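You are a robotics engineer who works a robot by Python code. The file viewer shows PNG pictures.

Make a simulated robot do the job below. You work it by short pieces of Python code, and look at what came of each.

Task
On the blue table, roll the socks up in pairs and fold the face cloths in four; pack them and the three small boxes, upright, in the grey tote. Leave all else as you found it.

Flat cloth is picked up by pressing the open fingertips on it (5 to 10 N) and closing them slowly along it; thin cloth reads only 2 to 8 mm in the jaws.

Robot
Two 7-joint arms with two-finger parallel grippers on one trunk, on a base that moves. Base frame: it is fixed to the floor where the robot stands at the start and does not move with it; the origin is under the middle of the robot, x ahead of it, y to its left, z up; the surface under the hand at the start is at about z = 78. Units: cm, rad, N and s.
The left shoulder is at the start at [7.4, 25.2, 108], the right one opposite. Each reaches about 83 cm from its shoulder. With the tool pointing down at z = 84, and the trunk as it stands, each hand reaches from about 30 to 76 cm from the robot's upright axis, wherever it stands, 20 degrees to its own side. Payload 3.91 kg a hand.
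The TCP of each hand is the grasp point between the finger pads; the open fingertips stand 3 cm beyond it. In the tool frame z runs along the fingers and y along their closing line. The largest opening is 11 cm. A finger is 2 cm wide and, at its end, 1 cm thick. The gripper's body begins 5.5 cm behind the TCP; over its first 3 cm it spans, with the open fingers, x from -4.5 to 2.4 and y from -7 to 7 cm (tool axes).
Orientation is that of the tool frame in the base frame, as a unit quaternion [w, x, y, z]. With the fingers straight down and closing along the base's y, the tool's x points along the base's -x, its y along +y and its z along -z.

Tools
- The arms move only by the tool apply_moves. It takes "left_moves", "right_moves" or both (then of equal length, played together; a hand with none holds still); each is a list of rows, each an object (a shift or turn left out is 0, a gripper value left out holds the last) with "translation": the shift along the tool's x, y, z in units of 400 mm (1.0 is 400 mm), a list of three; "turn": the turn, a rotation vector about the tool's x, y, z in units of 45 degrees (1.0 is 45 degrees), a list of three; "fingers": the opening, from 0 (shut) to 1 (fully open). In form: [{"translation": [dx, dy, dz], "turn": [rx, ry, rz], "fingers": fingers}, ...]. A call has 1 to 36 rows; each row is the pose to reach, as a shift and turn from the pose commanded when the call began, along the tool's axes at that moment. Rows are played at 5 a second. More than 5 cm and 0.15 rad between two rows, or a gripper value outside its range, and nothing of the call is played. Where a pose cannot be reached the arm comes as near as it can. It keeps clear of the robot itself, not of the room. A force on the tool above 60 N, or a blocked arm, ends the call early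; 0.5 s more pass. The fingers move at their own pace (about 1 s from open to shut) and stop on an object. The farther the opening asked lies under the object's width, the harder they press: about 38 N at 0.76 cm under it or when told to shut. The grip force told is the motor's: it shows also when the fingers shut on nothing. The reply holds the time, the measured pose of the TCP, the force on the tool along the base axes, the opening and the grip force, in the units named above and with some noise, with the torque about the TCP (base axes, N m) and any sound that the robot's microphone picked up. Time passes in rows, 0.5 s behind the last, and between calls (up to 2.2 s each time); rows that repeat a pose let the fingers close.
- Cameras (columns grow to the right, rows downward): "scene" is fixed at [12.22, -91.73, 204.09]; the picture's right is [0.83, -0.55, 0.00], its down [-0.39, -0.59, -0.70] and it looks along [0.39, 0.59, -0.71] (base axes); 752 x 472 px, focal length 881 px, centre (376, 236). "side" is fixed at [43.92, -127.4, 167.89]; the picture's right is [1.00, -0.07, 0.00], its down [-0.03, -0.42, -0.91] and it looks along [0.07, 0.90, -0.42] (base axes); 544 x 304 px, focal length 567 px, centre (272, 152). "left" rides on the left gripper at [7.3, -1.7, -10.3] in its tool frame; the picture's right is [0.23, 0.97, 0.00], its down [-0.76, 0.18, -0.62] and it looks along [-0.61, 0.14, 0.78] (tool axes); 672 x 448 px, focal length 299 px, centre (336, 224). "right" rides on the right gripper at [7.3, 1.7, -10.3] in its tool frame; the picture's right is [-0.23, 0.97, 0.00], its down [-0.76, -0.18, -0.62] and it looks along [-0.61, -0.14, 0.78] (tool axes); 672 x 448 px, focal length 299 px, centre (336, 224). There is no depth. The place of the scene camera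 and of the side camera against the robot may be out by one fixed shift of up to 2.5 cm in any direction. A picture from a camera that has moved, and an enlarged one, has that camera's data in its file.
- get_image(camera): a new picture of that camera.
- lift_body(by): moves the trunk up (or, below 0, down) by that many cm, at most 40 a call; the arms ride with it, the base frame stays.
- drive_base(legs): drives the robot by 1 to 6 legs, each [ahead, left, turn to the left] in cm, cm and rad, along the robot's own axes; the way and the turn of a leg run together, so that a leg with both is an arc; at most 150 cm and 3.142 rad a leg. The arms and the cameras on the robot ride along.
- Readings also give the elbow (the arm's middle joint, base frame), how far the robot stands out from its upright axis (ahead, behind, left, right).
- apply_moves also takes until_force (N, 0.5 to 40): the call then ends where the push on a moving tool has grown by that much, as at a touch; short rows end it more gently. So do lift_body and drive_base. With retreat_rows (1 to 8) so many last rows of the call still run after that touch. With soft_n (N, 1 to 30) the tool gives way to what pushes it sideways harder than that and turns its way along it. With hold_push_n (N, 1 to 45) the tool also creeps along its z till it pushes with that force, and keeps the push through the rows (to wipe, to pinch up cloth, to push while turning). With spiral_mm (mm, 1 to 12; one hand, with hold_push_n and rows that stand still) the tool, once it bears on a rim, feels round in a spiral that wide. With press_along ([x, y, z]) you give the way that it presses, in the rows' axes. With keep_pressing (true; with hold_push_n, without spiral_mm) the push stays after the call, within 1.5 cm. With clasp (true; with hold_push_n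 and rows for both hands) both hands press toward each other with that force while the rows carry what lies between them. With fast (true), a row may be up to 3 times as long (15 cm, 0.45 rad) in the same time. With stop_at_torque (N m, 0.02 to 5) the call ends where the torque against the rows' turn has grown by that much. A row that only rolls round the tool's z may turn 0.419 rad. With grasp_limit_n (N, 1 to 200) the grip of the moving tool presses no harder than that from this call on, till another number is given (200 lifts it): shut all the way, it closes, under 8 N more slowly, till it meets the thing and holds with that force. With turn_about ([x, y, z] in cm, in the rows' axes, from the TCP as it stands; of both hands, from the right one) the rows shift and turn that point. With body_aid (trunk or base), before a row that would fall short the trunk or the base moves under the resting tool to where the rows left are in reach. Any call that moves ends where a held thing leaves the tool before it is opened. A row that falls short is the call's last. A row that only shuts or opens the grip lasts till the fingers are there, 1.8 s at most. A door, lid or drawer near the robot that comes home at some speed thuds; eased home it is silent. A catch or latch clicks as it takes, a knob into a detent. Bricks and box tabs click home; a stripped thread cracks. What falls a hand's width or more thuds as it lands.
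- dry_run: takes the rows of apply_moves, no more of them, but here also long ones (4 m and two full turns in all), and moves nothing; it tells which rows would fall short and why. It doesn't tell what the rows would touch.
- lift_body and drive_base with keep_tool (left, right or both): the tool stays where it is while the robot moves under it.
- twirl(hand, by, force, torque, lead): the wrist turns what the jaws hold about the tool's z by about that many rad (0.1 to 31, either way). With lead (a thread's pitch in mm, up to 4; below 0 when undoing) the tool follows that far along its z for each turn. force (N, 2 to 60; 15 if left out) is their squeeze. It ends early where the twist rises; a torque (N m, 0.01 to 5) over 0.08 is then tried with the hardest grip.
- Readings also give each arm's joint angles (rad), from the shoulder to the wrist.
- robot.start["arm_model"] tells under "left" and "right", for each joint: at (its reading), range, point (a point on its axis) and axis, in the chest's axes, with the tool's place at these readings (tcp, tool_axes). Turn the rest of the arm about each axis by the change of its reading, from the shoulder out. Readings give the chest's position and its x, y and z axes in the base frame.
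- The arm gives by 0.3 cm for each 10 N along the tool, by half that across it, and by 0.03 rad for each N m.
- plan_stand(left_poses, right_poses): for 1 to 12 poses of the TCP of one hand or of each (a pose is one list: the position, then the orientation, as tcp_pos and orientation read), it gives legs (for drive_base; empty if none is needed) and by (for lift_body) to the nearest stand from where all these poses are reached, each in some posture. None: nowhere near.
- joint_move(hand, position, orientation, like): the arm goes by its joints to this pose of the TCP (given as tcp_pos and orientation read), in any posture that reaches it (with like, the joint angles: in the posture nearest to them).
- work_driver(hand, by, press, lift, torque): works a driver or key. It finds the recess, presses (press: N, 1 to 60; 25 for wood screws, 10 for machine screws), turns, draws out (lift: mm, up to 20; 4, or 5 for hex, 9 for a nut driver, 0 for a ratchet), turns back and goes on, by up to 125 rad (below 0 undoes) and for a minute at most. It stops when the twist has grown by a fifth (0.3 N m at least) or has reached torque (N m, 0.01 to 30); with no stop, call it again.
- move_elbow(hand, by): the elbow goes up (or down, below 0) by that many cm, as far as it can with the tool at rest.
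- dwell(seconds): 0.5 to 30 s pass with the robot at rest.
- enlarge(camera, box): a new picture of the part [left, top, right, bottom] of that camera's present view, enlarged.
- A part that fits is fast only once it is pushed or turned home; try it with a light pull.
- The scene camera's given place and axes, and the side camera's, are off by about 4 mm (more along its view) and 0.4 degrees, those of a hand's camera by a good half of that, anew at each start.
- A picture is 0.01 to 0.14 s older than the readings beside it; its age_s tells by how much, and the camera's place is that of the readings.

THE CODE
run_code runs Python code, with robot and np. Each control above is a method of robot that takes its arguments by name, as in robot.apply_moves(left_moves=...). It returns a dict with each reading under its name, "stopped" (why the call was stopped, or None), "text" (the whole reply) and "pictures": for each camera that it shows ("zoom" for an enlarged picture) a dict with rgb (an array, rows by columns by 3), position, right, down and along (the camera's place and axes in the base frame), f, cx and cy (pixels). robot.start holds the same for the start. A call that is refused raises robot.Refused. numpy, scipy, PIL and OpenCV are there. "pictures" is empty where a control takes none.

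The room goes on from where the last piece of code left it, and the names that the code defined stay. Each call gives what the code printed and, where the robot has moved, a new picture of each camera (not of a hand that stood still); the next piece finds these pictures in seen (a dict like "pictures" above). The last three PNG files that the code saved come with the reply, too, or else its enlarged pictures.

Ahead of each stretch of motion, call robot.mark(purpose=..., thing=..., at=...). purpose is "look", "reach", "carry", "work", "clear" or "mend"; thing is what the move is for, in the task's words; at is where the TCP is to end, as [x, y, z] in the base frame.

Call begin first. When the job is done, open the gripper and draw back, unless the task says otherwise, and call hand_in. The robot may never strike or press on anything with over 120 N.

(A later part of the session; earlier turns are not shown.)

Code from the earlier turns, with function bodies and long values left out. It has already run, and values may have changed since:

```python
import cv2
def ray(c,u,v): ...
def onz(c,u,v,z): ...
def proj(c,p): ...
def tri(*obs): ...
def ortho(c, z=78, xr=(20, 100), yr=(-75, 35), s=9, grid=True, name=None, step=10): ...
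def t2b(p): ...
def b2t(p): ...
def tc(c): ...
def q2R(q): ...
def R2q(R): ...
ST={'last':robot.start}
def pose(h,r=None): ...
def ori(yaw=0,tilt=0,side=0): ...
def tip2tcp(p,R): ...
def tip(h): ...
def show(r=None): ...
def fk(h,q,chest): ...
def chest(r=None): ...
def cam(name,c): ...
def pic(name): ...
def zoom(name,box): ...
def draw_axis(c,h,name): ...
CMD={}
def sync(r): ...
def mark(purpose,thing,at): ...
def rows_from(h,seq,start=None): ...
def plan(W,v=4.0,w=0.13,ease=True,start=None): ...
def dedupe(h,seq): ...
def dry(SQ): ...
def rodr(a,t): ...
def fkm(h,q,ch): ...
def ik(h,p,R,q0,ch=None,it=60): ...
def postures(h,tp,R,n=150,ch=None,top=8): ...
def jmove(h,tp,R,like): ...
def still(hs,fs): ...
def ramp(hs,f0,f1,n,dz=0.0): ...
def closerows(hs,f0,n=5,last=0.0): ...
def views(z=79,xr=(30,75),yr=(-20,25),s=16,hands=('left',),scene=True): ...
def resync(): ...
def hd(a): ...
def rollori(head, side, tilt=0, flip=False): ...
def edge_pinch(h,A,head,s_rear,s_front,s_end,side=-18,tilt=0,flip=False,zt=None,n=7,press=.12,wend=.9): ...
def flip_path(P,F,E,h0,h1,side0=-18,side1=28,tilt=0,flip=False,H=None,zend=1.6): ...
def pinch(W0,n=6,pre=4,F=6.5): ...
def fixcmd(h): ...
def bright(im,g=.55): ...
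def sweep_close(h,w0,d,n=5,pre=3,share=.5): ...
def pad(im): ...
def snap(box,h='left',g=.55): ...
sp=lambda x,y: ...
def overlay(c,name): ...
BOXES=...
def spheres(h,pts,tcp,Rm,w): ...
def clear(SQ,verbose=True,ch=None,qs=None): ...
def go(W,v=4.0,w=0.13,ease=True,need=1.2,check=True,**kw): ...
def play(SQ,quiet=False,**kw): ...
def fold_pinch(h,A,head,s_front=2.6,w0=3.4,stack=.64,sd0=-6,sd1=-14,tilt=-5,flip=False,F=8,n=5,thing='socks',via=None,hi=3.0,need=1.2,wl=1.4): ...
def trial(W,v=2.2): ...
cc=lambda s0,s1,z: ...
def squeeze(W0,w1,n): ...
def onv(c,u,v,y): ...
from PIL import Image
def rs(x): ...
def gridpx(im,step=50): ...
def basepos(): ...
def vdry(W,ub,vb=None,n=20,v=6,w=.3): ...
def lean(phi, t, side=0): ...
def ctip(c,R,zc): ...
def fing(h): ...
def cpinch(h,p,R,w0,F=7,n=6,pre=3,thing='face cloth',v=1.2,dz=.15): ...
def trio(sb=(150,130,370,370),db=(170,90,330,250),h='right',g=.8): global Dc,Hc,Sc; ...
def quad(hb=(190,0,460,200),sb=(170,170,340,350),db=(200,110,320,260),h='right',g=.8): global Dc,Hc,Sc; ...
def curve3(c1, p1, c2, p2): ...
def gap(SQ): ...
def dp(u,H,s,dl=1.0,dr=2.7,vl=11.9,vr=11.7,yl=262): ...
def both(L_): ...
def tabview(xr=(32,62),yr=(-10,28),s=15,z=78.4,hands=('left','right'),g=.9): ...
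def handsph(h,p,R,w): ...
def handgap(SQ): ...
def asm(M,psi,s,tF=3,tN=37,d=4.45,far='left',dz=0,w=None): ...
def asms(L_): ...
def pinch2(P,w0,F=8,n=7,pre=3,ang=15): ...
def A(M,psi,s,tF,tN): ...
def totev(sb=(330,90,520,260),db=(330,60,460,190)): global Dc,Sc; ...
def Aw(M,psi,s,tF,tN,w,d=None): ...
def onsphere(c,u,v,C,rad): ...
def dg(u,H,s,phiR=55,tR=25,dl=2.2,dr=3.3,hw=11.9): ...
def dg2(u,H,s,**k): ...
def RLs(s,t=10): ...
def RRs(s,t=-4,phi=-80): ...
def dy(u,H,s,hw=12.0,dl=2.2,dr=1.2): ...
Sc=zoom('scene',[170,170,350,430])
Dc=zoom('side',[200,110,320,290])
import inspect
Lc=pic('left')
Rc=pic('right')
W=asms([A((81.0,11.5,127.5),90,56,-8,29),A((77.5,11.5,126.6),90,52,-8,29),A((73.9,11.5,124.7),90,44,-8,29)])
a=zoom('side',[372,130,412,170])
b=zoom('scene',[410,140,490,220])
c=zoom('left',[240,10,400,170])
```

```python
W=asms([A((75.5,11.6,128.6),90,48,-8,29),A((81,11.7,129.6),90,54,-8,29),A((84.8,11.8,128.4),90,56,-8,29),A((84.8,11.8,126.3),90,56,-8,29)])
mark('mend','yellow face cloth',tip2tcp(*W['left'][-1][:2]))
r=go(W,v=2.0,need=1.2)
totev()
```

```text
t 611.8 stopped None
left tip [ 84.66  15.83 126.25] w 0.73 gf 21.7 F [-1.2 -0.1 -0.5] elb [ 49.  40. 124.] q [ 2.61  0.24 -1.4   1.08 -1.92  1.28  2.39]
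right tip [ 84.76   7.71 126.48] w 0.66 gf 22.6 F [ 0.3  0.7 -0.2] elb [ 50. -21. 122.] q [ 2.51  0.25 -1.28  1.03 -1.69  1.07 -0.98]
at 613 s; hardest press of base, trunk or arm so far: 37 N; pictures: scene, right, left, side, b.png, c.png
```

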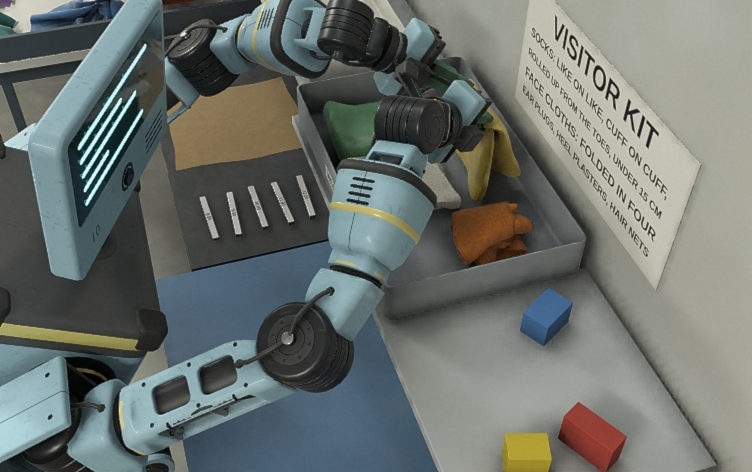

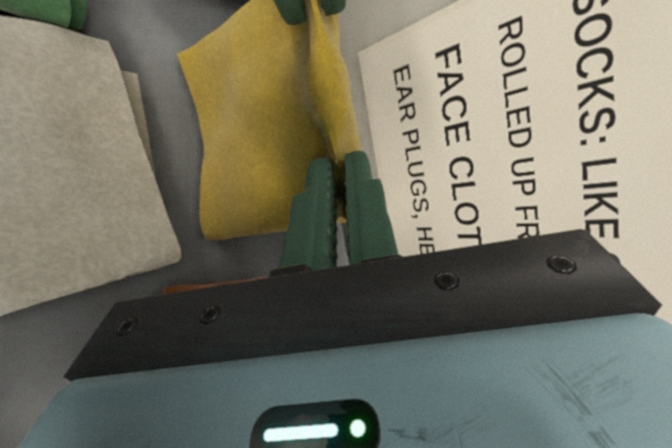

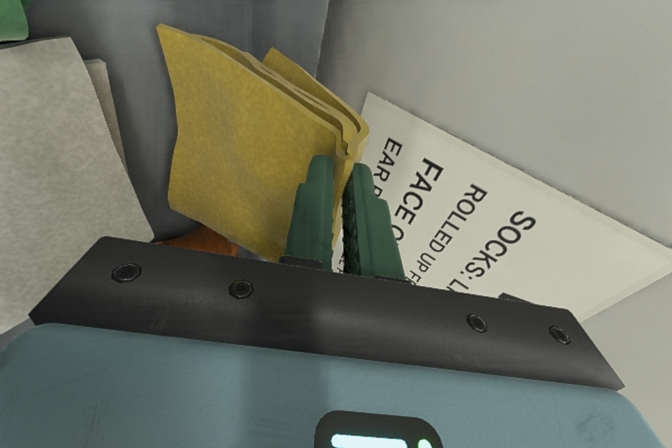

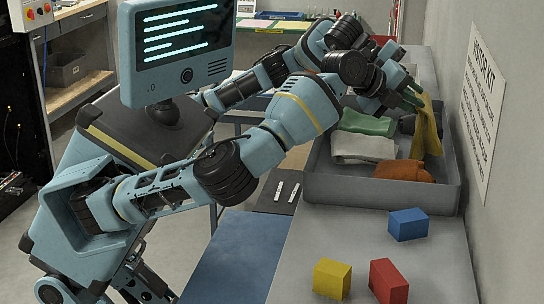

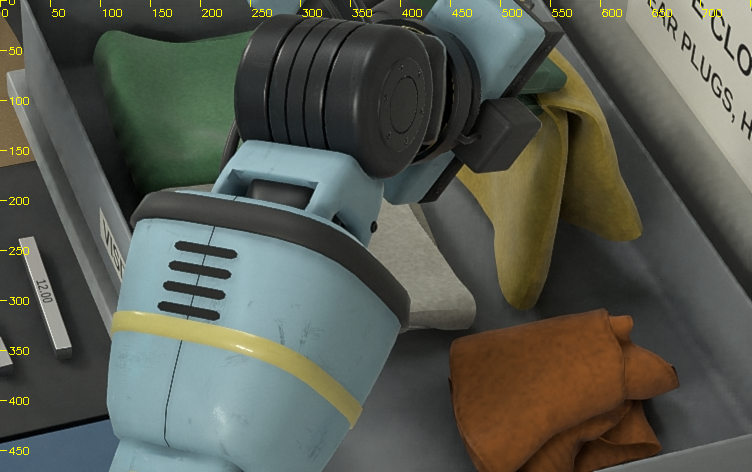

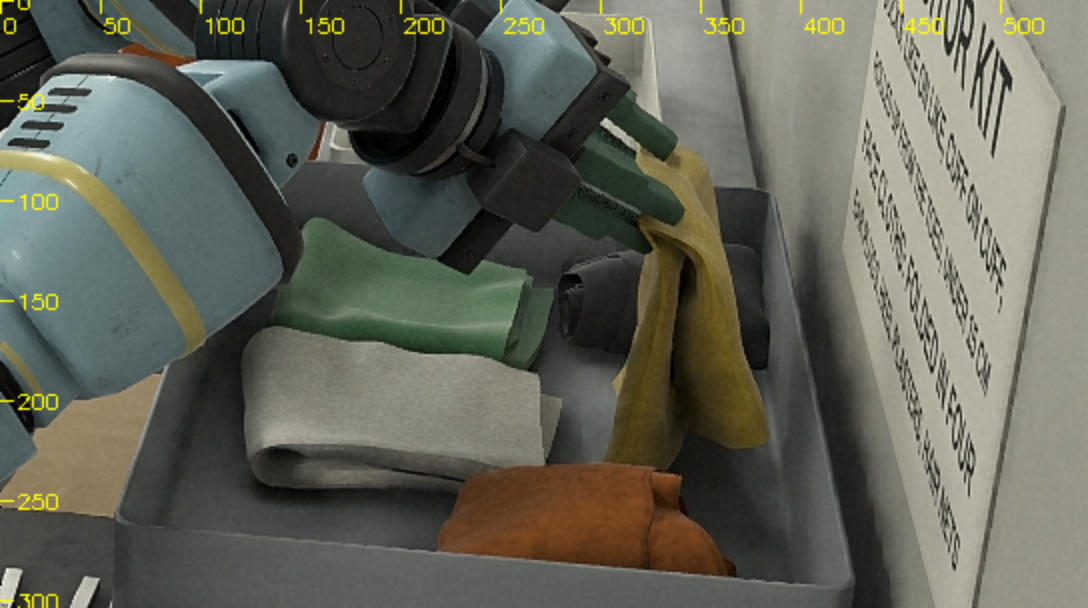

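```python
Lc=pic('left');Rc=pic('right')
print('yel near L',tri((Lc,157,24),(Rc,178,53)),'near R',tri((Lc,169,205),(Rc,203,237)))
print('white TR',tri((Lc,153,240),(Rc,181,260)),tri((Rc,181,260),(Sc,474,315)),'TL',tri((Lc,71,37),(Rc,109,41)),'2nd',tri((Lc,105,61),(Rc,137,73)))
print('far R',tri((Sc,641,237),(Dc,383,221)))
```

```text
yel near L (array([ 84.26,  18.68, 113.95]), array([0.33, 0.33])) near R (array([ 82.89,   5.32, 113.19]), array([0.28, 0.28]))
white TR (array([ 80.29,   4.41, 114.81]), array([0.32, 0.32])) (array([ 80.27,   4.35, 113.91]), array([0.64, 0.64])) TL (array([ 79.99,  18.56, 114.31]), array([0.31, 0.31])) 2nd (array([ 81.32,  17.09, 113.62]), array([0.31, 0.31]))
far R (array([ 88.82,   3.87, 117.33]), array([0.02, 0.02]))
at 614 s; hardest press of base, trunk or arm so far: 37 N; pictures: none, as the robot has not moved
```

```python
W=asms([A((81.8,11.7,125.9),90,55,-8,29),A((78,11.6,125.5),90,52,-8,29),A((74.6,11.5,124.2),90,44,-8,29),A((72.2,11.5,122.4),90,38,-8,29)])
mark('carry','yellow face cloth',tip2tcp(*W['left'][-1][:2]))
r=go(W,v=1.3,need=1.2)
totev()
```

```text
t 616.7 stopped None
left tip [ 72.05  15.58 122.37] w 0.7 gf 21.4 F [-0.9  0.   0.2] elb [ 48.  43. 125.] q [ 2.63  0.35 -1.32  1.42 -1.67  1.62  2.62]
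right tip [ 72.12   7.38 122.59] w 0.66 gf 22.3 F [ 0.1  0.8 -0.3] elb [ 48. -27. 122.] q [ 2.56  0.42 -1.28  1.45 -1.52  1.32 -0.6 ]
at 617 s; hardest press of base, trunk or arm so far: 37 N; pictures: scene, right, left, side, b.png, c.png
```

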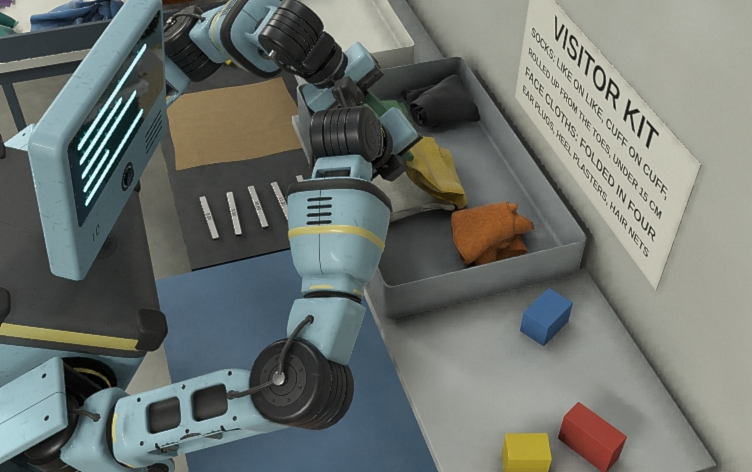

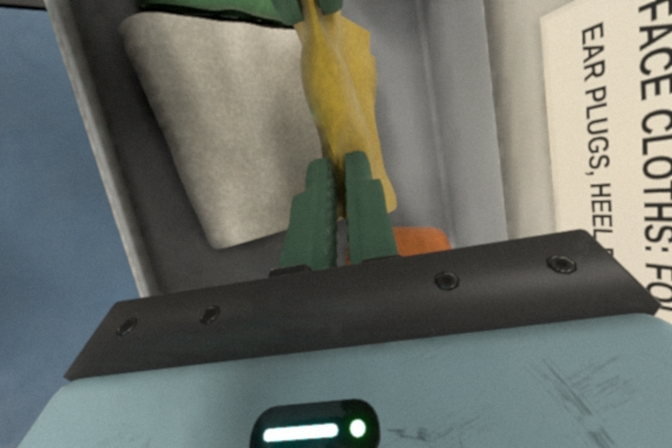

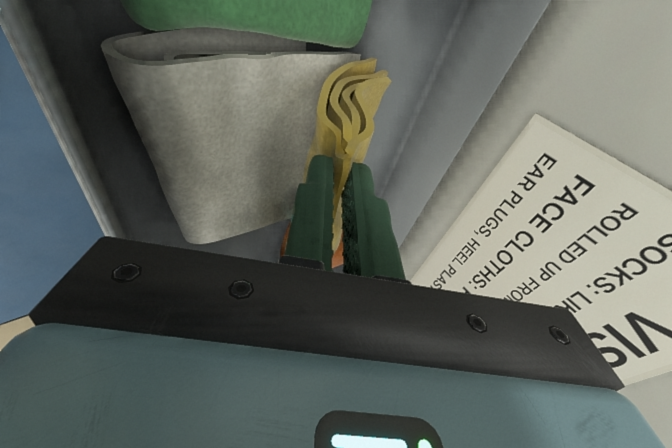

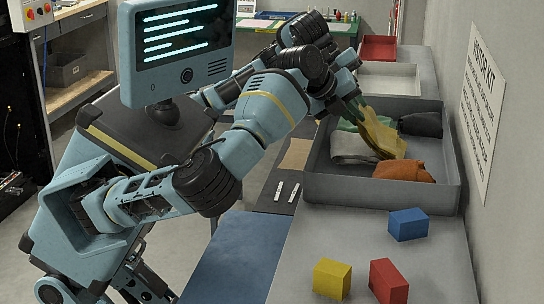

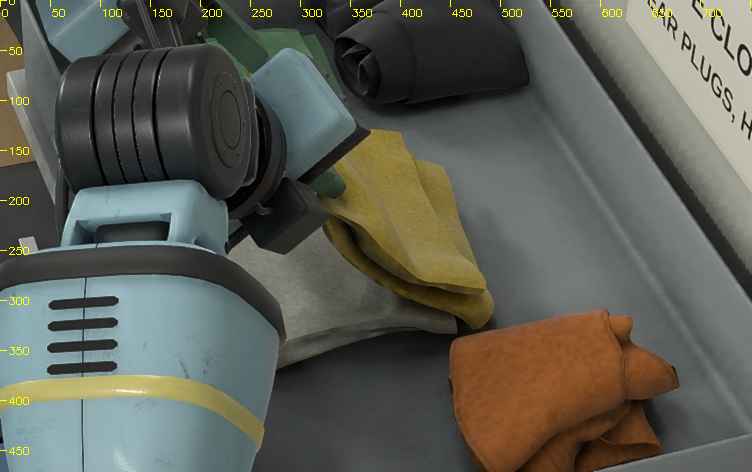

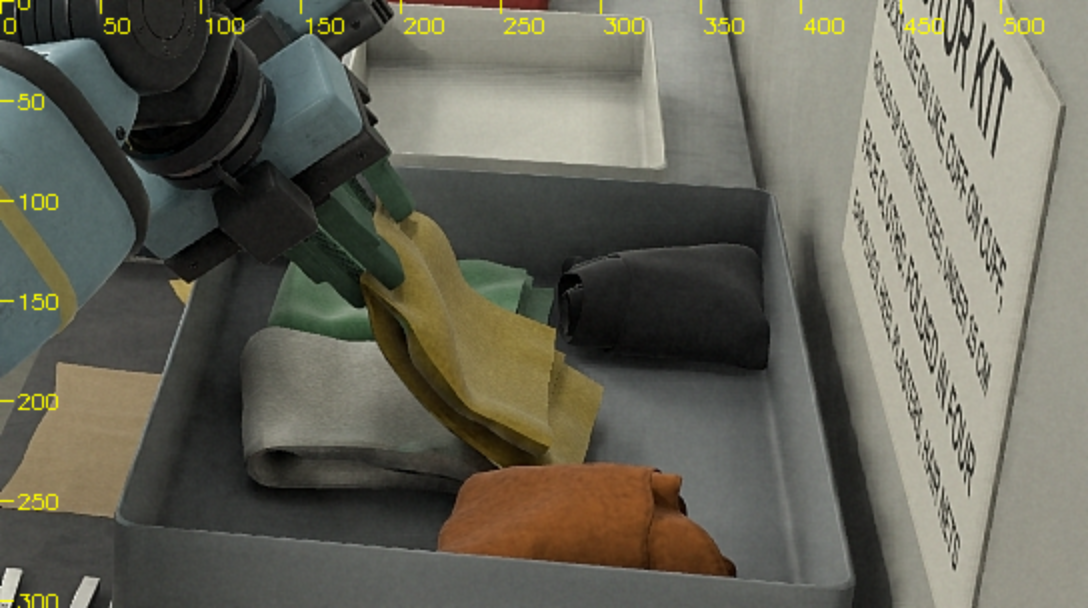

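```python
a=zoom('side',[368,125,416,165]);Image.fromarray(bright(a['rgb'],.8)).save('a.png')
b=zoom('scene',[405,135,495,225]);Image.fromarray(bright(b['rgb'],.8)).save('b.png')
c=zoom('left',[270,30,430,190]);Image.fromarray(bright(c['rgb'],.8)).save('c.png')
```

```text
at 617 s; hardest press of base, trunk or arm so far: 37 N; pictures: a.png, b.png, c.png
```

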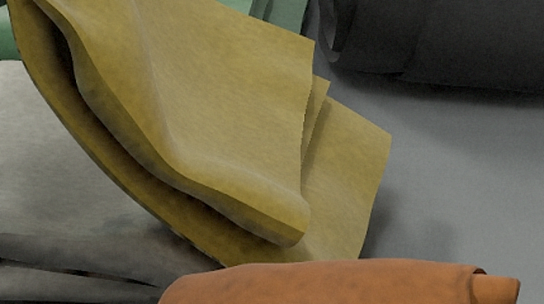

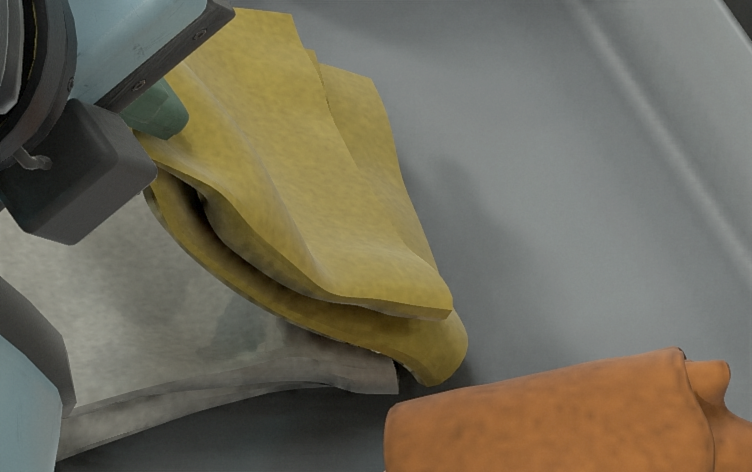

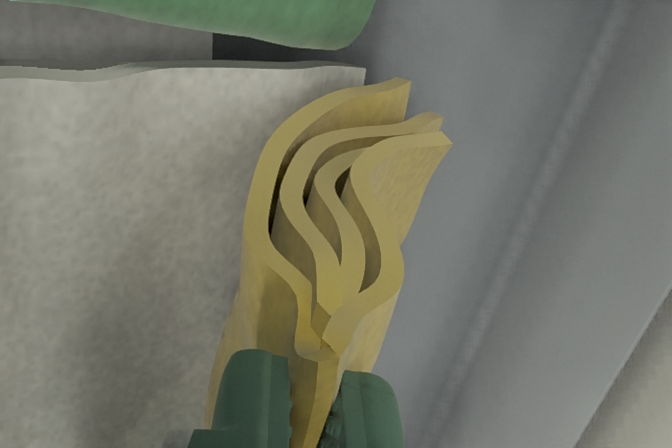

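```python
W=asms([A((71.0,11.5,121.0),90,36,-8,29),A((69.4,11.5,119.5),90,33,-8,29)])
mark('carry','yellow face cloth',tip2tcp(*W['left'][-1][:2]))
r=go(W,v=1.3,need=1.0)
totev()
```

```text
t 618.2 stopped None
left tip [ 69.26  15.58 119.44] w 0.7 gf 20.8 F [-0.9 -0.1 -0.3] elb [ 48.  44. 124.] q [ 2.6   0.38 -1.31  1.52 -1.6   1.67  2.7 ]
right tip [ 69.38   7.45 119.67] w 0.66 gf 22.5 F [ 0.3  0.5 -0.3] elb [ 48. -28. 121.] q [ 2.52  0.46 -1.27  1.56 -1.48  1.34 -0.51]
at 618 s; hardest press of base, trunk or arm so far: 37 N; pictures: scene, right, left, side, b.png, c.png
```

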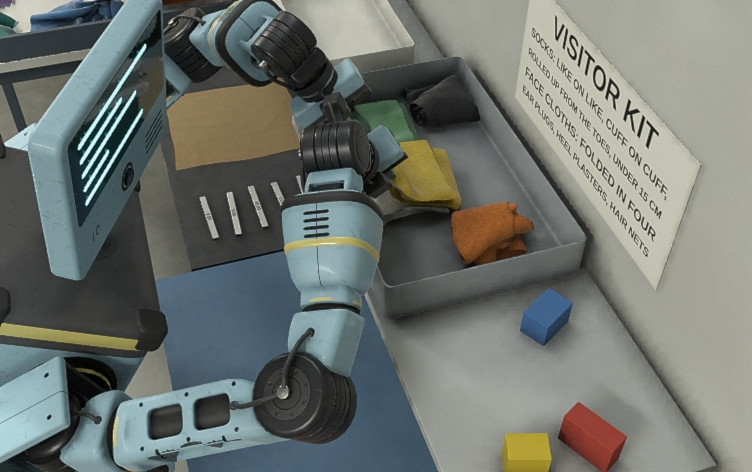

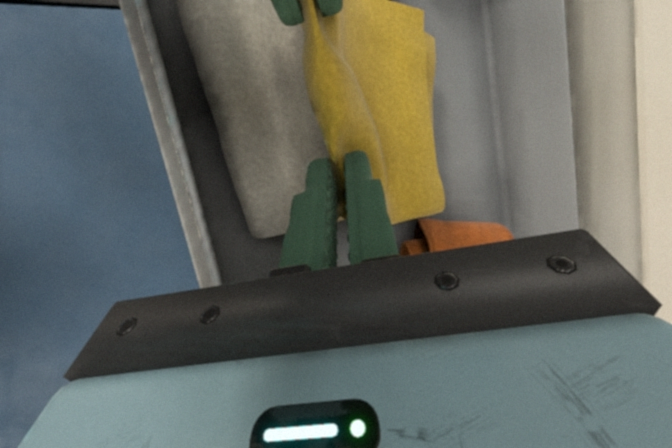

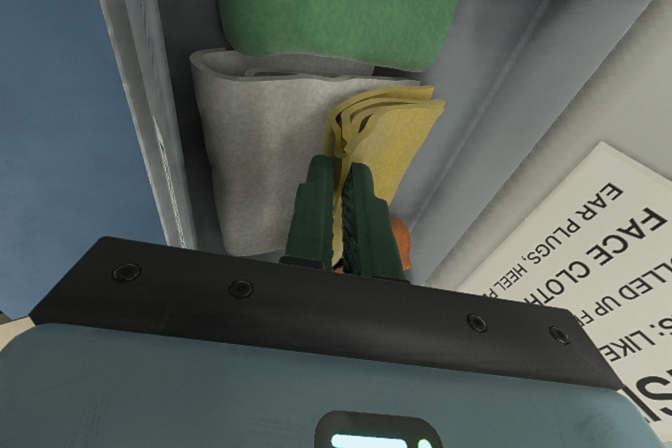

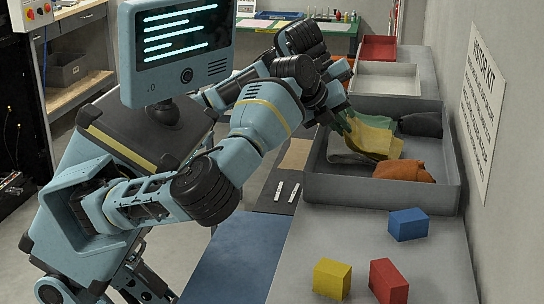

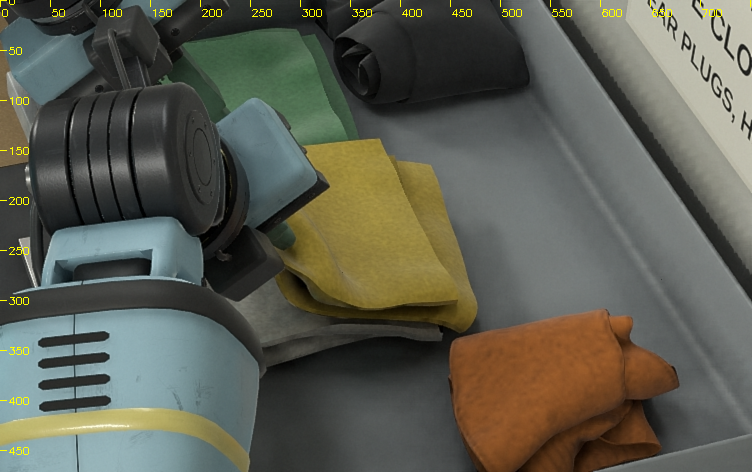

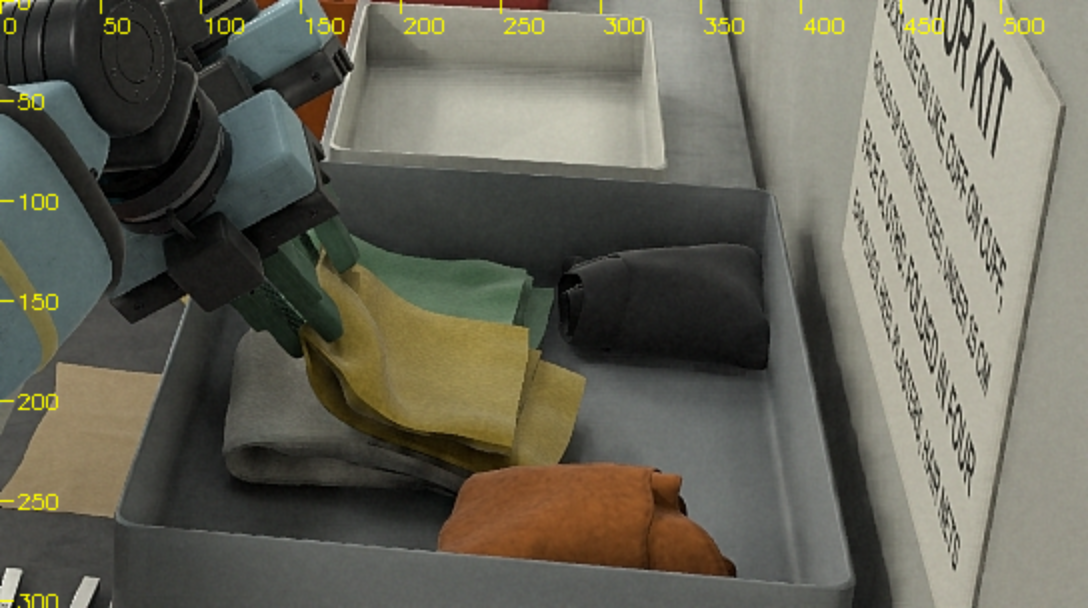

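```python
print('top R',tri((Sc,457,302),(Dc,256,223)),'top L',tri((Sc,383,140),(Dc,264,164)))
print('bulge',tri((Sc,432,165),(Dc,292,189)), 'L2',tri((Sc,396,158),(Dc,271,176)))
a=zoom('side',[362,125,416,165]);Image.fromarray(bright(a['rgb'],.8)).save('a.png')
b=zoom('scene',[385,125,485,225]);Image.fromarray(bright(b['rgb'],.8)).save('b.png')
c=zoom('left',[300,50,460,190]);Image.fromarray(bright(c['rgb'],.8)).save('c.png')
```

```text
top R (array([ 77.78,   2.65, 116.69]), array([0.04, 0.04])) top L (array([ 78.36,  15.86, 117.14]), array([0.13, 0.13]))
bulge (array([ 81.3 ,  15.53, 114.85]), array([0.14, 0.14])) L2 (array([ 79.09,  15.46, 116.04]), array([0.07, 0.07]))
at 618 s; hardest press of base, trunk or arm so far: 37 N; pictures: a.png, b.png, c.png
```

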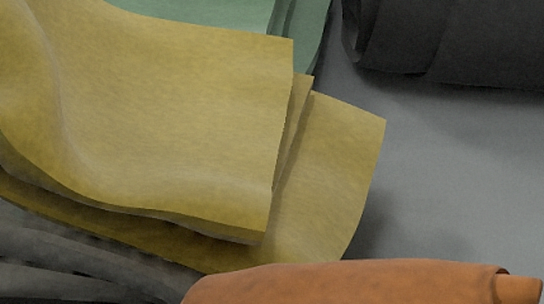

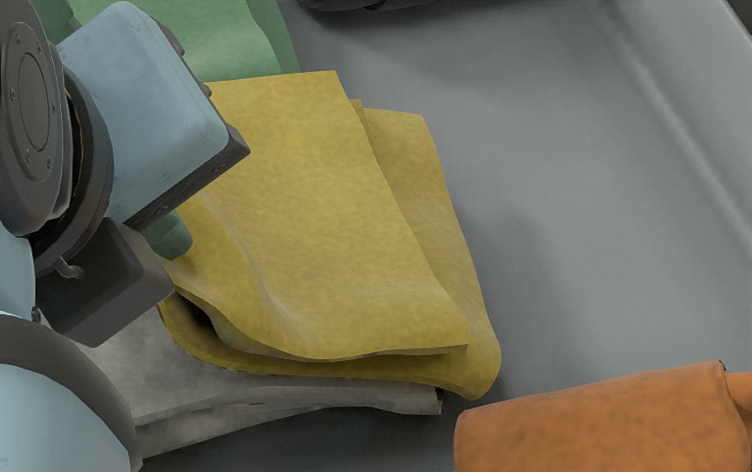

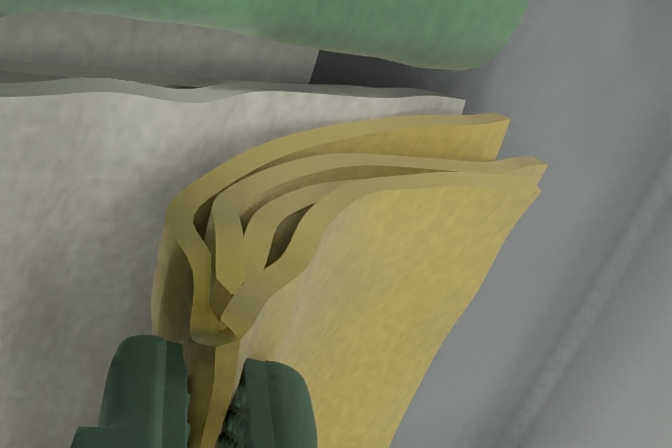

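```python
W=asms([A((70.0,11.5,118.5),90,31,-8,29),A((71.0,11.5,118.0),90,29,-8,29)])
mark('work','yellow face cloth',tip2tcp(*W['left'][-1][:2]))
r=go(W,v=.9,need=1.0)
totev()
a=zoom('side',[345,120,416,165]);Image.fromarray(bright(a['rgb'],.8)).save('a.png')
```

```text
t 619.3 stopped None
left tip [ 70.87  15.54 117.94] w 0.7 gf 20.4 F [-1.3 -0.1  0.5] elb [ 48.  43. 123.] q [ 2.57  0.36 -1.32  1.43 -1.58  1.67  2.64]
right tip [ 70.87   7.38 118.23] w 0.66 gf 22.0 F [-0.2  0.7  0.2] elb [ 48. -27. 120.] q [ 2.49  0.43 -1.28  1.48 -1.44  1.36 -0.56]
at 619 s; hardest press of base, trunk or arm so far: 37 N; pictures: scene, right, left, side, b.png, c.png, a.png
```

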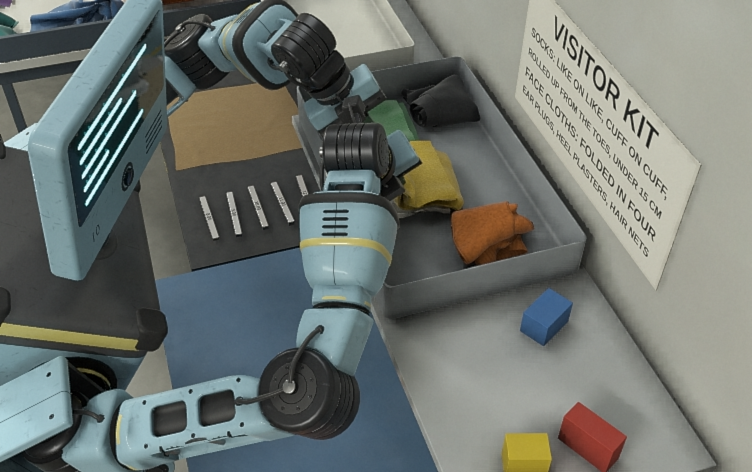

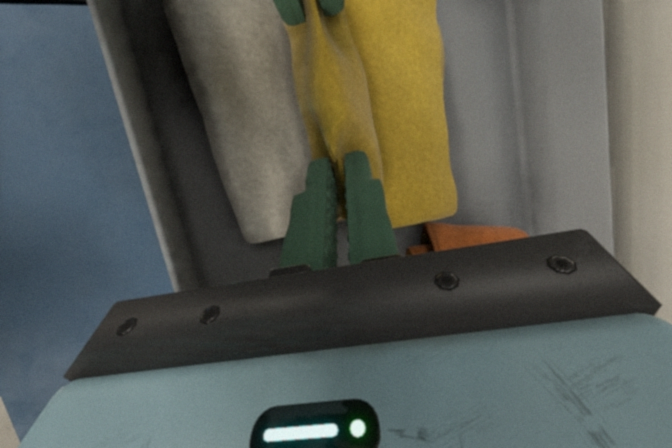

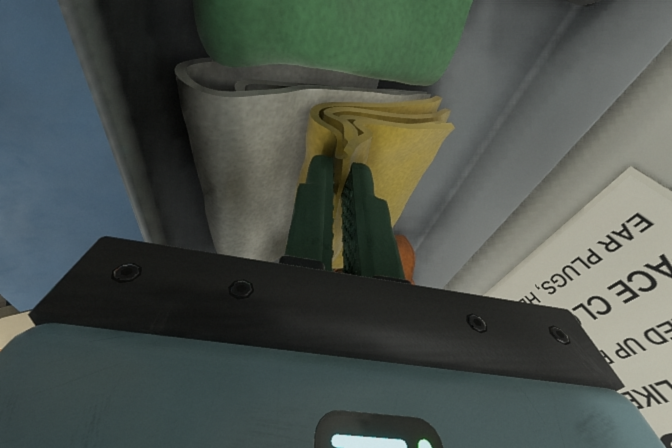

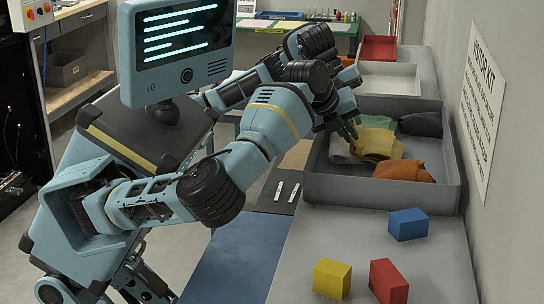

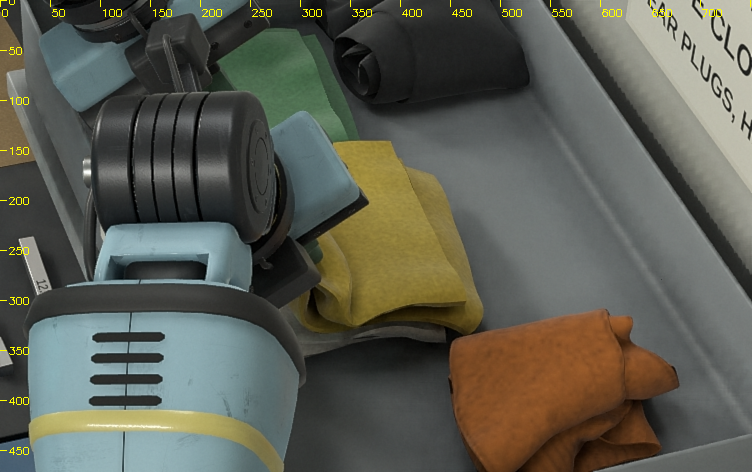

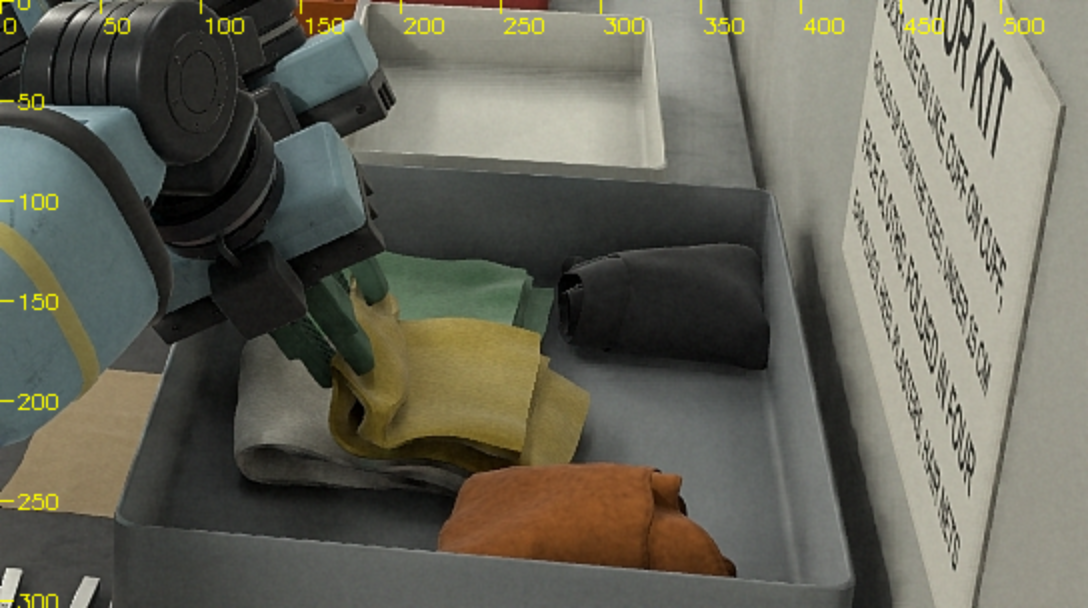

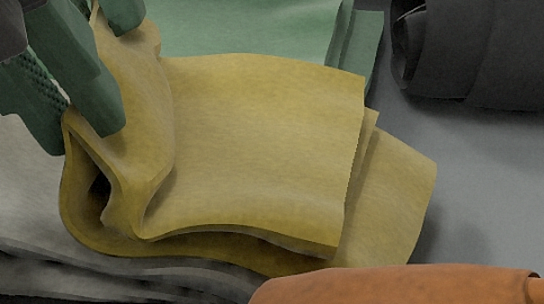

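```python
W=asms([A((69.6,11.5,118.7),90,31,-8,29),A((68.6,11.5,118.9),90,32,-8,29)])
SQ=plan(W,1.0);clear(SQ)
W2=asms([Aw((68.4,11.5,119.1),90,32,-8,29,2.0),Aw((67.9,11.5,120.5),90,32,-8,29,3.0),Aw((67.5,11.5,126),90,32,-8,29,3.0,d=5.5)])
mark('work','yellow face cloth',tip2tcp(*W['left'][-1][:2]))
r=go(W,v=1.0,need=0.9,quiet=True)
mark('clear','yellow face cloth',tip2tcp(*W2['left'][-1][:2]))
SQ=plan(W2,2.0);clear(SQ)
hold={h:[(CMD[h][0],CMD[h][1],1.8)]*2 for h in SQ}
r=play({h:hold[h]+SQ[h] for h in SQ})
totev()
```

```text
clearance (3.4, 'left', 0, 'body', 'toteF', [61.0, 19.0, 122.0]) end q [ 2.59  0.39 -1.31  1.55 -1.59  1.68  2.72]
  clearance (1.8, 'right', 0, 'body', 'toteF', [61.0, 1.0, 120.0]) end q [ 2.52  0.47 -1.27  1.59 -1.47  1.35 -0.49]
  clearance (5.1, 'left', 0, 'body', 'toteF', [58.0, 19.0, 122.0]) end q [ 2.71  0.36 -1.27  1.38 -1.52  1.76  2.62]
  clearance (3.5, 'right', 0, 'body', 'toteF', [64.0, -1.0, 122.0]) end q [ 2.64  0.44 -1.23  1.44 -1.37  1.46 -0.56]
t 623.0 stopped None
left tip [ 67.37  16.96 125.97] w 3.11 gf 0.1 F [-1.2  0.2  0.1] elb [ 46.  43. 127.] q [ 2.71  0.36 -1.27  1.38 -1.52  1.77  2.62]
right tip [ 67.45   5.98 126.13] w 2.83 gf 0.0 F [-0.   0.5 -0.2] elb [ 46. -27. 124.] q [ 2.63  0.44 -1.23  1.44 -1.38  1.46 -0.56]
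at 623 s; hardest press of base, trunk or arm so far: 37 N; pictures: scene, right, left, side, b.png, c.png
```

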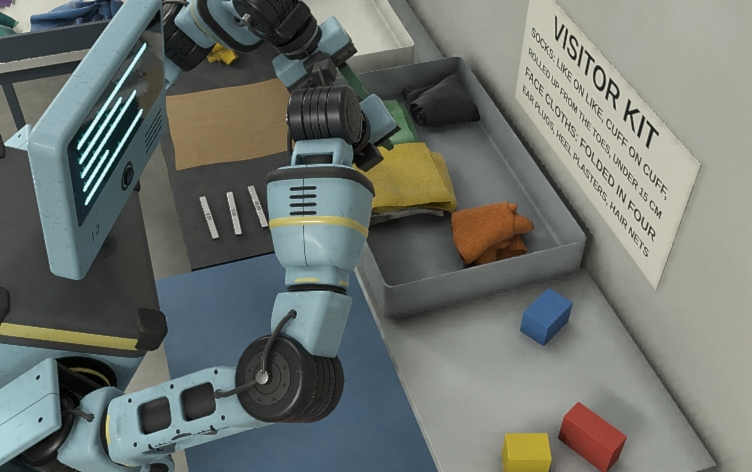

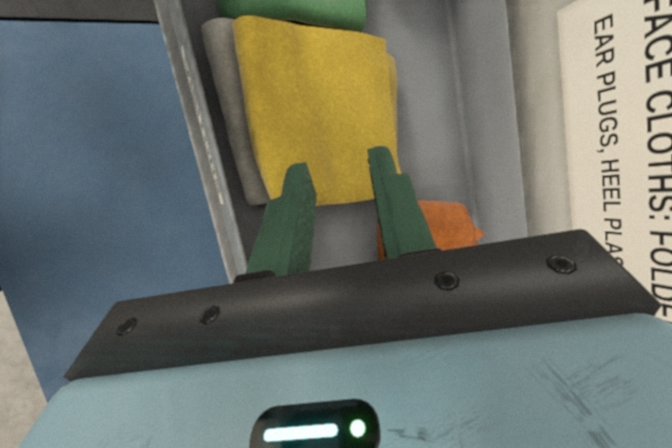

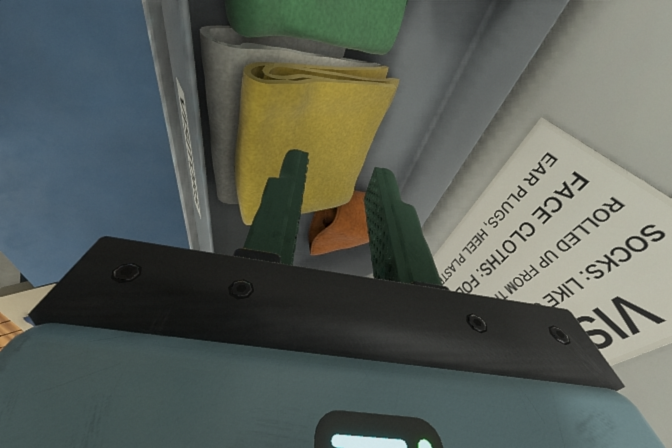

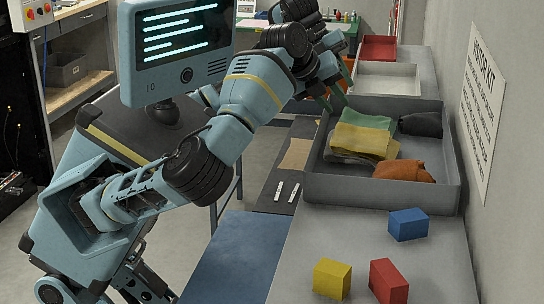

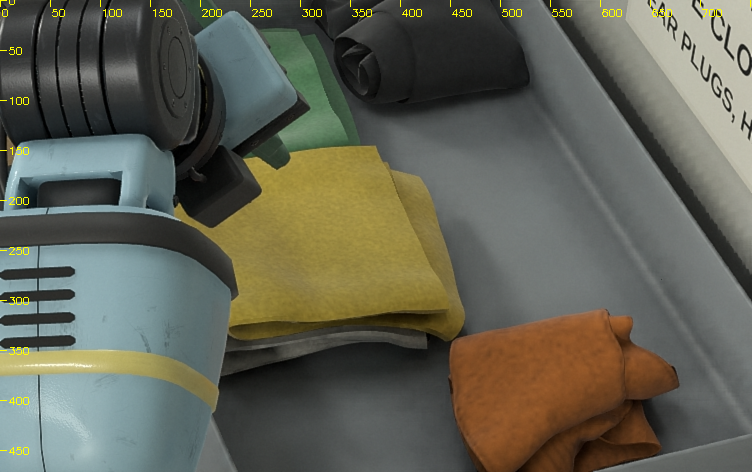

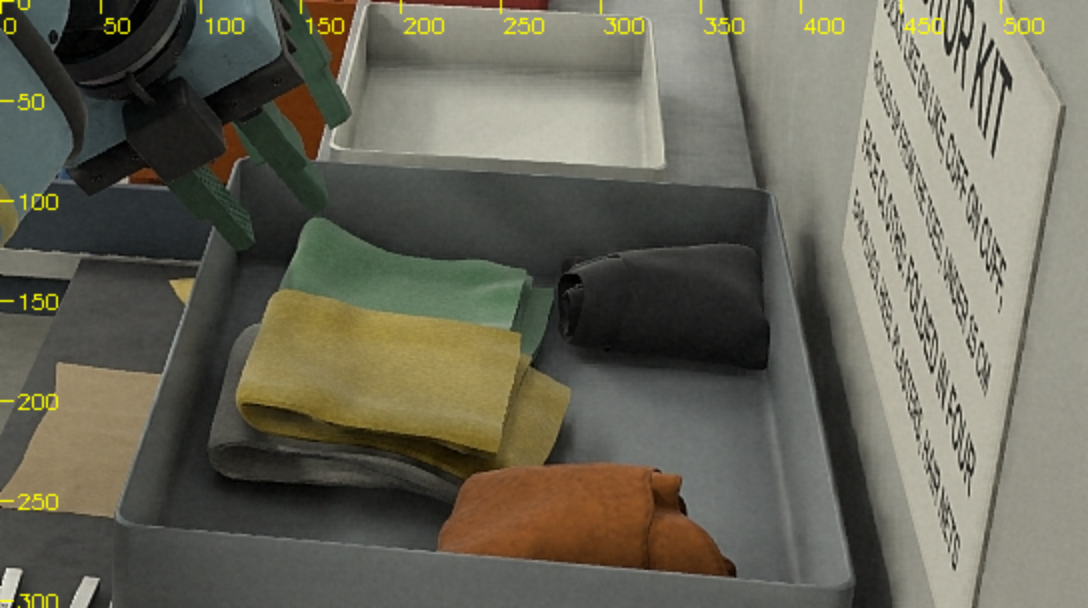

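```python
Sb=zoom('scene',[480,270,680,472]);Db=zoom('side',[300,190,450,304])
Image.fromarray(gridpx(Sb['rgb'])).save('b.png');Image.fromarray(cv2.resize(gridpx(Db['rgb']),None,fx=2,fy=2)).save('c.png');print(Sb['rgb'].shape,Db['rgb'].shape)
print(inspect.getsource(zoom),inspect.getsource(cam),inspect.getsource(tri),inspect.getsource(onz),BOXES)
```

```text
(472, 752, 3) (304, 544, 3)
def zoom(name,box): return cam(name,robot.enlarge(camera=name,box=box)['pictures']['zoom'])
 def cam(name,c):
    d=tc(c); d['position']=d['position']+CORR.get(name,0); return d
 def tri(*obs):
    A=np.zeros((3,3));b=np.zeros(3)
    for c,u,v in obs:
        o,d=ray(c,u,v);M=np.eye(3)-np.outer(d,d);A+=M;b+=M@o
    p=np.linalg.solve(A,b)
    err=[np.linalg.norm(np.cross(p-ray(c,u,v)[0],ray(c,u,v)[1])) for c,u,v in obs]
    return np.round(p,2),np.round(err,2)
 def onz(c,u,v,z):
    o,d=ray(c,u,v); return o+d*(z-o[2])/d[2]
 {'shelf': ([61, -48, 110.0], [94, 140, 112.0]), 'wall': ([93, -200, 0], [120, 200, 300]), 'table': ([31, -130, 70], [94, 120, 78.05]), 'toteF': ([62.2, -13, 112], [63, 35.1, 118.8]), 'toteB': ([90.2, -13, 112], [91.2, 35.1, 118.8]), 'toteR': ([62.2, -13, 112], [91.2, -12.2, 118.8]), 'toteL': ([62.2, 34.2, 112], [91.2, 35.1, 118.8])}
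at 623 s; hardest press of base, trunk or arm so far: 37 N; pictures: b.png, c.png
```

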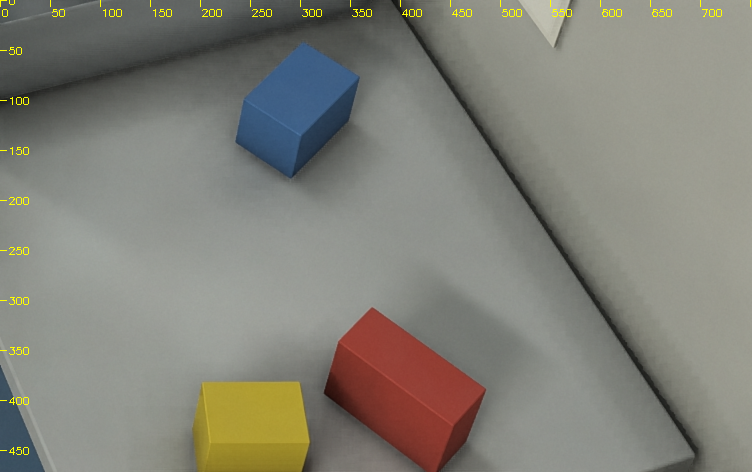

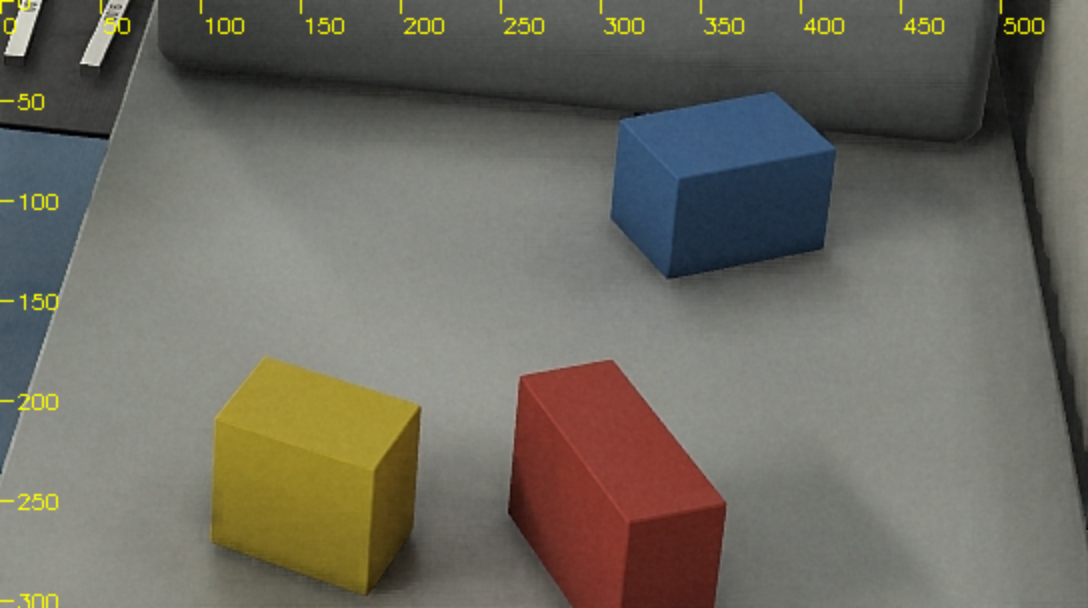

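```python
C_={'blue':[((245,98),(310,60)),((304,42),(386,46)),((360,77),(417,74)),((301,135),(340,89))],
'red':[((339,342),(260,188)),((372,308),(306,180)),((486,389),(362,251)),((453,425),(315,260))],
'yellow':[((202,382),(133,178)),((299,382),(210,203)),((309,442),(187,234)),((210,443),(108,208))]}
BX={}
for k,L_ in C_.items():
    P=[];E=[]
    for s,d in L_:
        p,e=tri((Sb,*s),(Db,*d));P.append(p);E.append(e[0])
    P=np.array(P);c=P.mean(0);e1=(P[1]-P[0]+P[2]-P[3])/2;e2=(P[3]-P[0]+P[2]-P[1])/2
    print(k,P.tolist(),E);print('  c',c.round(2),'e1',np.linalg.norm(e1).round(2),np.degrees(np.arctan2(e1[1],e1[0])).round(1),'e2',np.linalg.norm(e2).round(2),np.degrees(np.arctan2(e2[1],e2[0])).round(1))
    BX[k]=P
print('bottoms',tri((Sb,236,142),(Db,306,109)),tri((Sb,291,178),(Db,334,139)),tri((Sb,349,122),(Db,411,124)),tri((Sb,324,394),(Db,254,256)))
print(robot.start.keys());print(ST['last']['text'][-900:])
```

```text
blue [[78.58, -19.91, 116.24], [83.51, -17.12, 116.26], [85.36, -20.45, 116.29], [80.48, -23.16, 116.21]] [np.float64(0.24), np.float64(0.21), np.float64(0.19), np.float64(0.19)]
  c [ 81.98 -20.16 116.25] e1 5.62 29.3 e2 3.79 -60.3
red [[76.0, -36.44, 117.34], [78.51, -35.08, 117.28], [81.56, -41.03, 117.36], [79.12, -42.3, 117.35]] [np.float64(0.25), np.float64(0.23), np.float64(0.27), np.float64(0.25)]
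  c [ 78.8  -38.71 117.33] e1 2.8 28.0 e2 6.66 -62.4
yellow [[68.83, -36.24, 116.86], [73.34, -37.65, 116.8], [72.33, -40.86, 116.92], [67.82, -39.5, 116.97]] [np.float64(0.26), np.float64(0.27), np.float64(0.27), np.float64(0.25)]
  c [ 70.58 -38.56 116.89] e1 4.72 -17.1 e2 3.39 -107.3
bottoms (array([ 78.61, -19.84, 112.35]), array([0.18, 0.18])) (array([ 80.45, -23.15, 112.39]), array([0.19, 0.19])) (array([ 85.37, -20.48, 112.43]), array([0.13, 0.13])) (array([ 76.  , -36.4 , 112.55]), array([0.24, 0.24]))
dict_keys(['stopped', 'text', 't', 'left_tcp_pos', 'left_orientation', 'left_wrist_force', 'left_wrist_torque', 'left_grip_width', 'left_grip_force', 'left_joint angles', 'left_elbow', 'right_tcp_pos', 'right_orientation', 'right_wrist_force', 'right_wrist_torque', 'right_grip_width', 'right_grip_force', 'right_joint angles', 'right_elbow', 'trunk travel left (down, up)', 'robot x, y, heading', 'stands out', 'chest position', 'chest axes', 'pictures', 'arm_model'])
_grip_width: 3.11
left_grip_force: 0.1
left_joint angles: [2.71, 0.356, -1.267, 1.375, -1.518, 1.772, 2.615]
left_elbow: [56.1, 29.29, 127.01]
right_tcp_pos: [64.8, -13.63, 128.36]
right_orientation: [0.067, 0.701, 0.616, 0.353]
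right_wrist_force: [0.1, 0.5, -0.2]
right_wrist_torque: [-0.03, 0.0, 0.0]
right_grip_width: 2.83
right_grip_force: 0.0
right_joint angles: [2.632, 0.436, -1.225, 1.438, -1.375, 1.461, -0.56]
right_elbow: [37.09, -38.89, 124.5]
left joints allow a turn about the tool's z of: [5.585, -0.349]
right joints allow a turn about the tool's z of: [3.665, -2.443]
trunk travel left (down, up): [-34.4, 17.0]
robot x, y, heading: [14.48, 5.99, -0.279]
stands out: [58.0, 31.0, 42.0, 44.0]
chest position: [19.92, 4.24, 109.11]
chest axes: [[0.823, -0.2369, -0.5163], [0.2767, 0.961, 0.0], [0.4961, -0.1429, 0.8564]]
hardest press of base, trunk or arm so far: 37 N
stops so far: 1
at 623 s; hardest press of base, trunk or arm so far: 37 N; pictures: none, as the robot has not moved
```

```python
def test(h,poses):
    for nm,p,R in poses:
        SQ=plan({h:[(np.array(p,float),R,None)]},v=8,w=.4)
        r=robot.dry_run(**{h+'_moves':rows_from(h,SQ[h])})
        w=np.array(p)-22*R.apply([0,0,1]);sh=np.array([basepos()[0][0]+7.4,basepos()[0][1]+(25.2 if h=='left' else -25.2),107.8])
        print(nm,'d=%.1f'%np.linalg.norm(w-sh),r['text'][:160].replace('\n',' '));clear({h:SQ[h][-1:]})
test('right',[('blue pick',(82.6,-19.8,113.6),lean(29.5,35)),('blue up',(82.6,-19.8,122.5),lean(29.5,35)),('blue over',(84,3,123),lean(22,35)),('blue place',(86,8.5,114),lean(18,35)),
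('yel pick',(71,-38.7,114.2),lean(-17,22)),('yel up',(71,-30,123),lean(-10,22)),('yel place',(71,-7,114.6),lean(0,22)),
('red pick',(79,-39.2,114.6),lean(-62,30)),('red up',(77,-33,123),lean(-50,30)),('red place',(71,-1.5,115),lean(0,30))])
```

```text
blue pick d=58.1 every row is in reach
  clearance (3.8, 'right', 0, 'body', 'toteR', [77.0, -15.0, 122.0]) end q [ 2.44  0.68 -1.38  1.08 -1.47  1.43 -0.08]
blue up d=62.3 every row is in reach
  clearance (8.6, 'right', 0, 'cam', 'wall', [82.0, -22.0, 138.0]) end q [ 2.6   0.49 -1.37  0.7  -1.45  1.59 -0.23]
blue over d=63.7 every row is in reach
  clearance (7.4, 'right', 0, 'cam', 'wall', [83.0, 1.0, 138.0]) end q [ 2.64 -0.   -1.44  0.46 -1.51  1.49  0.13]
blue place d=62.8 every row is in reach
  clearance (1.9, 'right', 0, 'fore', 'toteF', [61.0, -6.0, 126.0]) end q [ 2.5  -0.04 -1.49  0.62 -1.61  1.35  0.37]
yel pick d=55.1 every row is in reach
  clearance (8.4, 'right', 0, 'body', 'shelf', [63.0, -39.0, 120.0]) end q [ 2.63  0.99 -1.52  1.28 -1.65  1.79  0.54]
yel up d=57.5 every row is in reach
  clearance (14.5, 'right', 0, 'body', 'toteR', [67.0, -22.0, 130.0]) end q [ 2.77  0.76 -1.52  1.13 -1.55  1.9   0.52]
yel place d=51.6 every row is in reach
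  clearance (2.1, 'right', 0, 'body', 'toteF', [64.0, -10.0, 121.0]) end q [ 2.64  0.53 -1.53  1.47 -1.46  1.7   0.95]
red pick d=61.6 every row is in reach
  clearance (7.7, 'right', 0, 'body', 'shelf', [77.0, -31.0, 120.0]) end q [ 2.58  0.59 -1.63  0.78 -1.95  1.79  1.12]
red up d=61.5 every row is in reach
  clearance (12.0, 'right', 0, 'body', 'wall', [81.0, -27.0, 132.0]) end q [ 2.73  0.52 -1.63  0.79 -1.85  1.87  0.97]
red place d=50.1 every row is in reach
  clearance (1.3, 'right', 0, 'body', 'toteF', [63.0, 1.0, 120.0]) end q [ 2.65  0.44 -1.52  1.54 -1.56  1.62  1.1 ]
at 623 s; hardest press of base, trunk or arm so far: 37 N; pictures: scene, side
```

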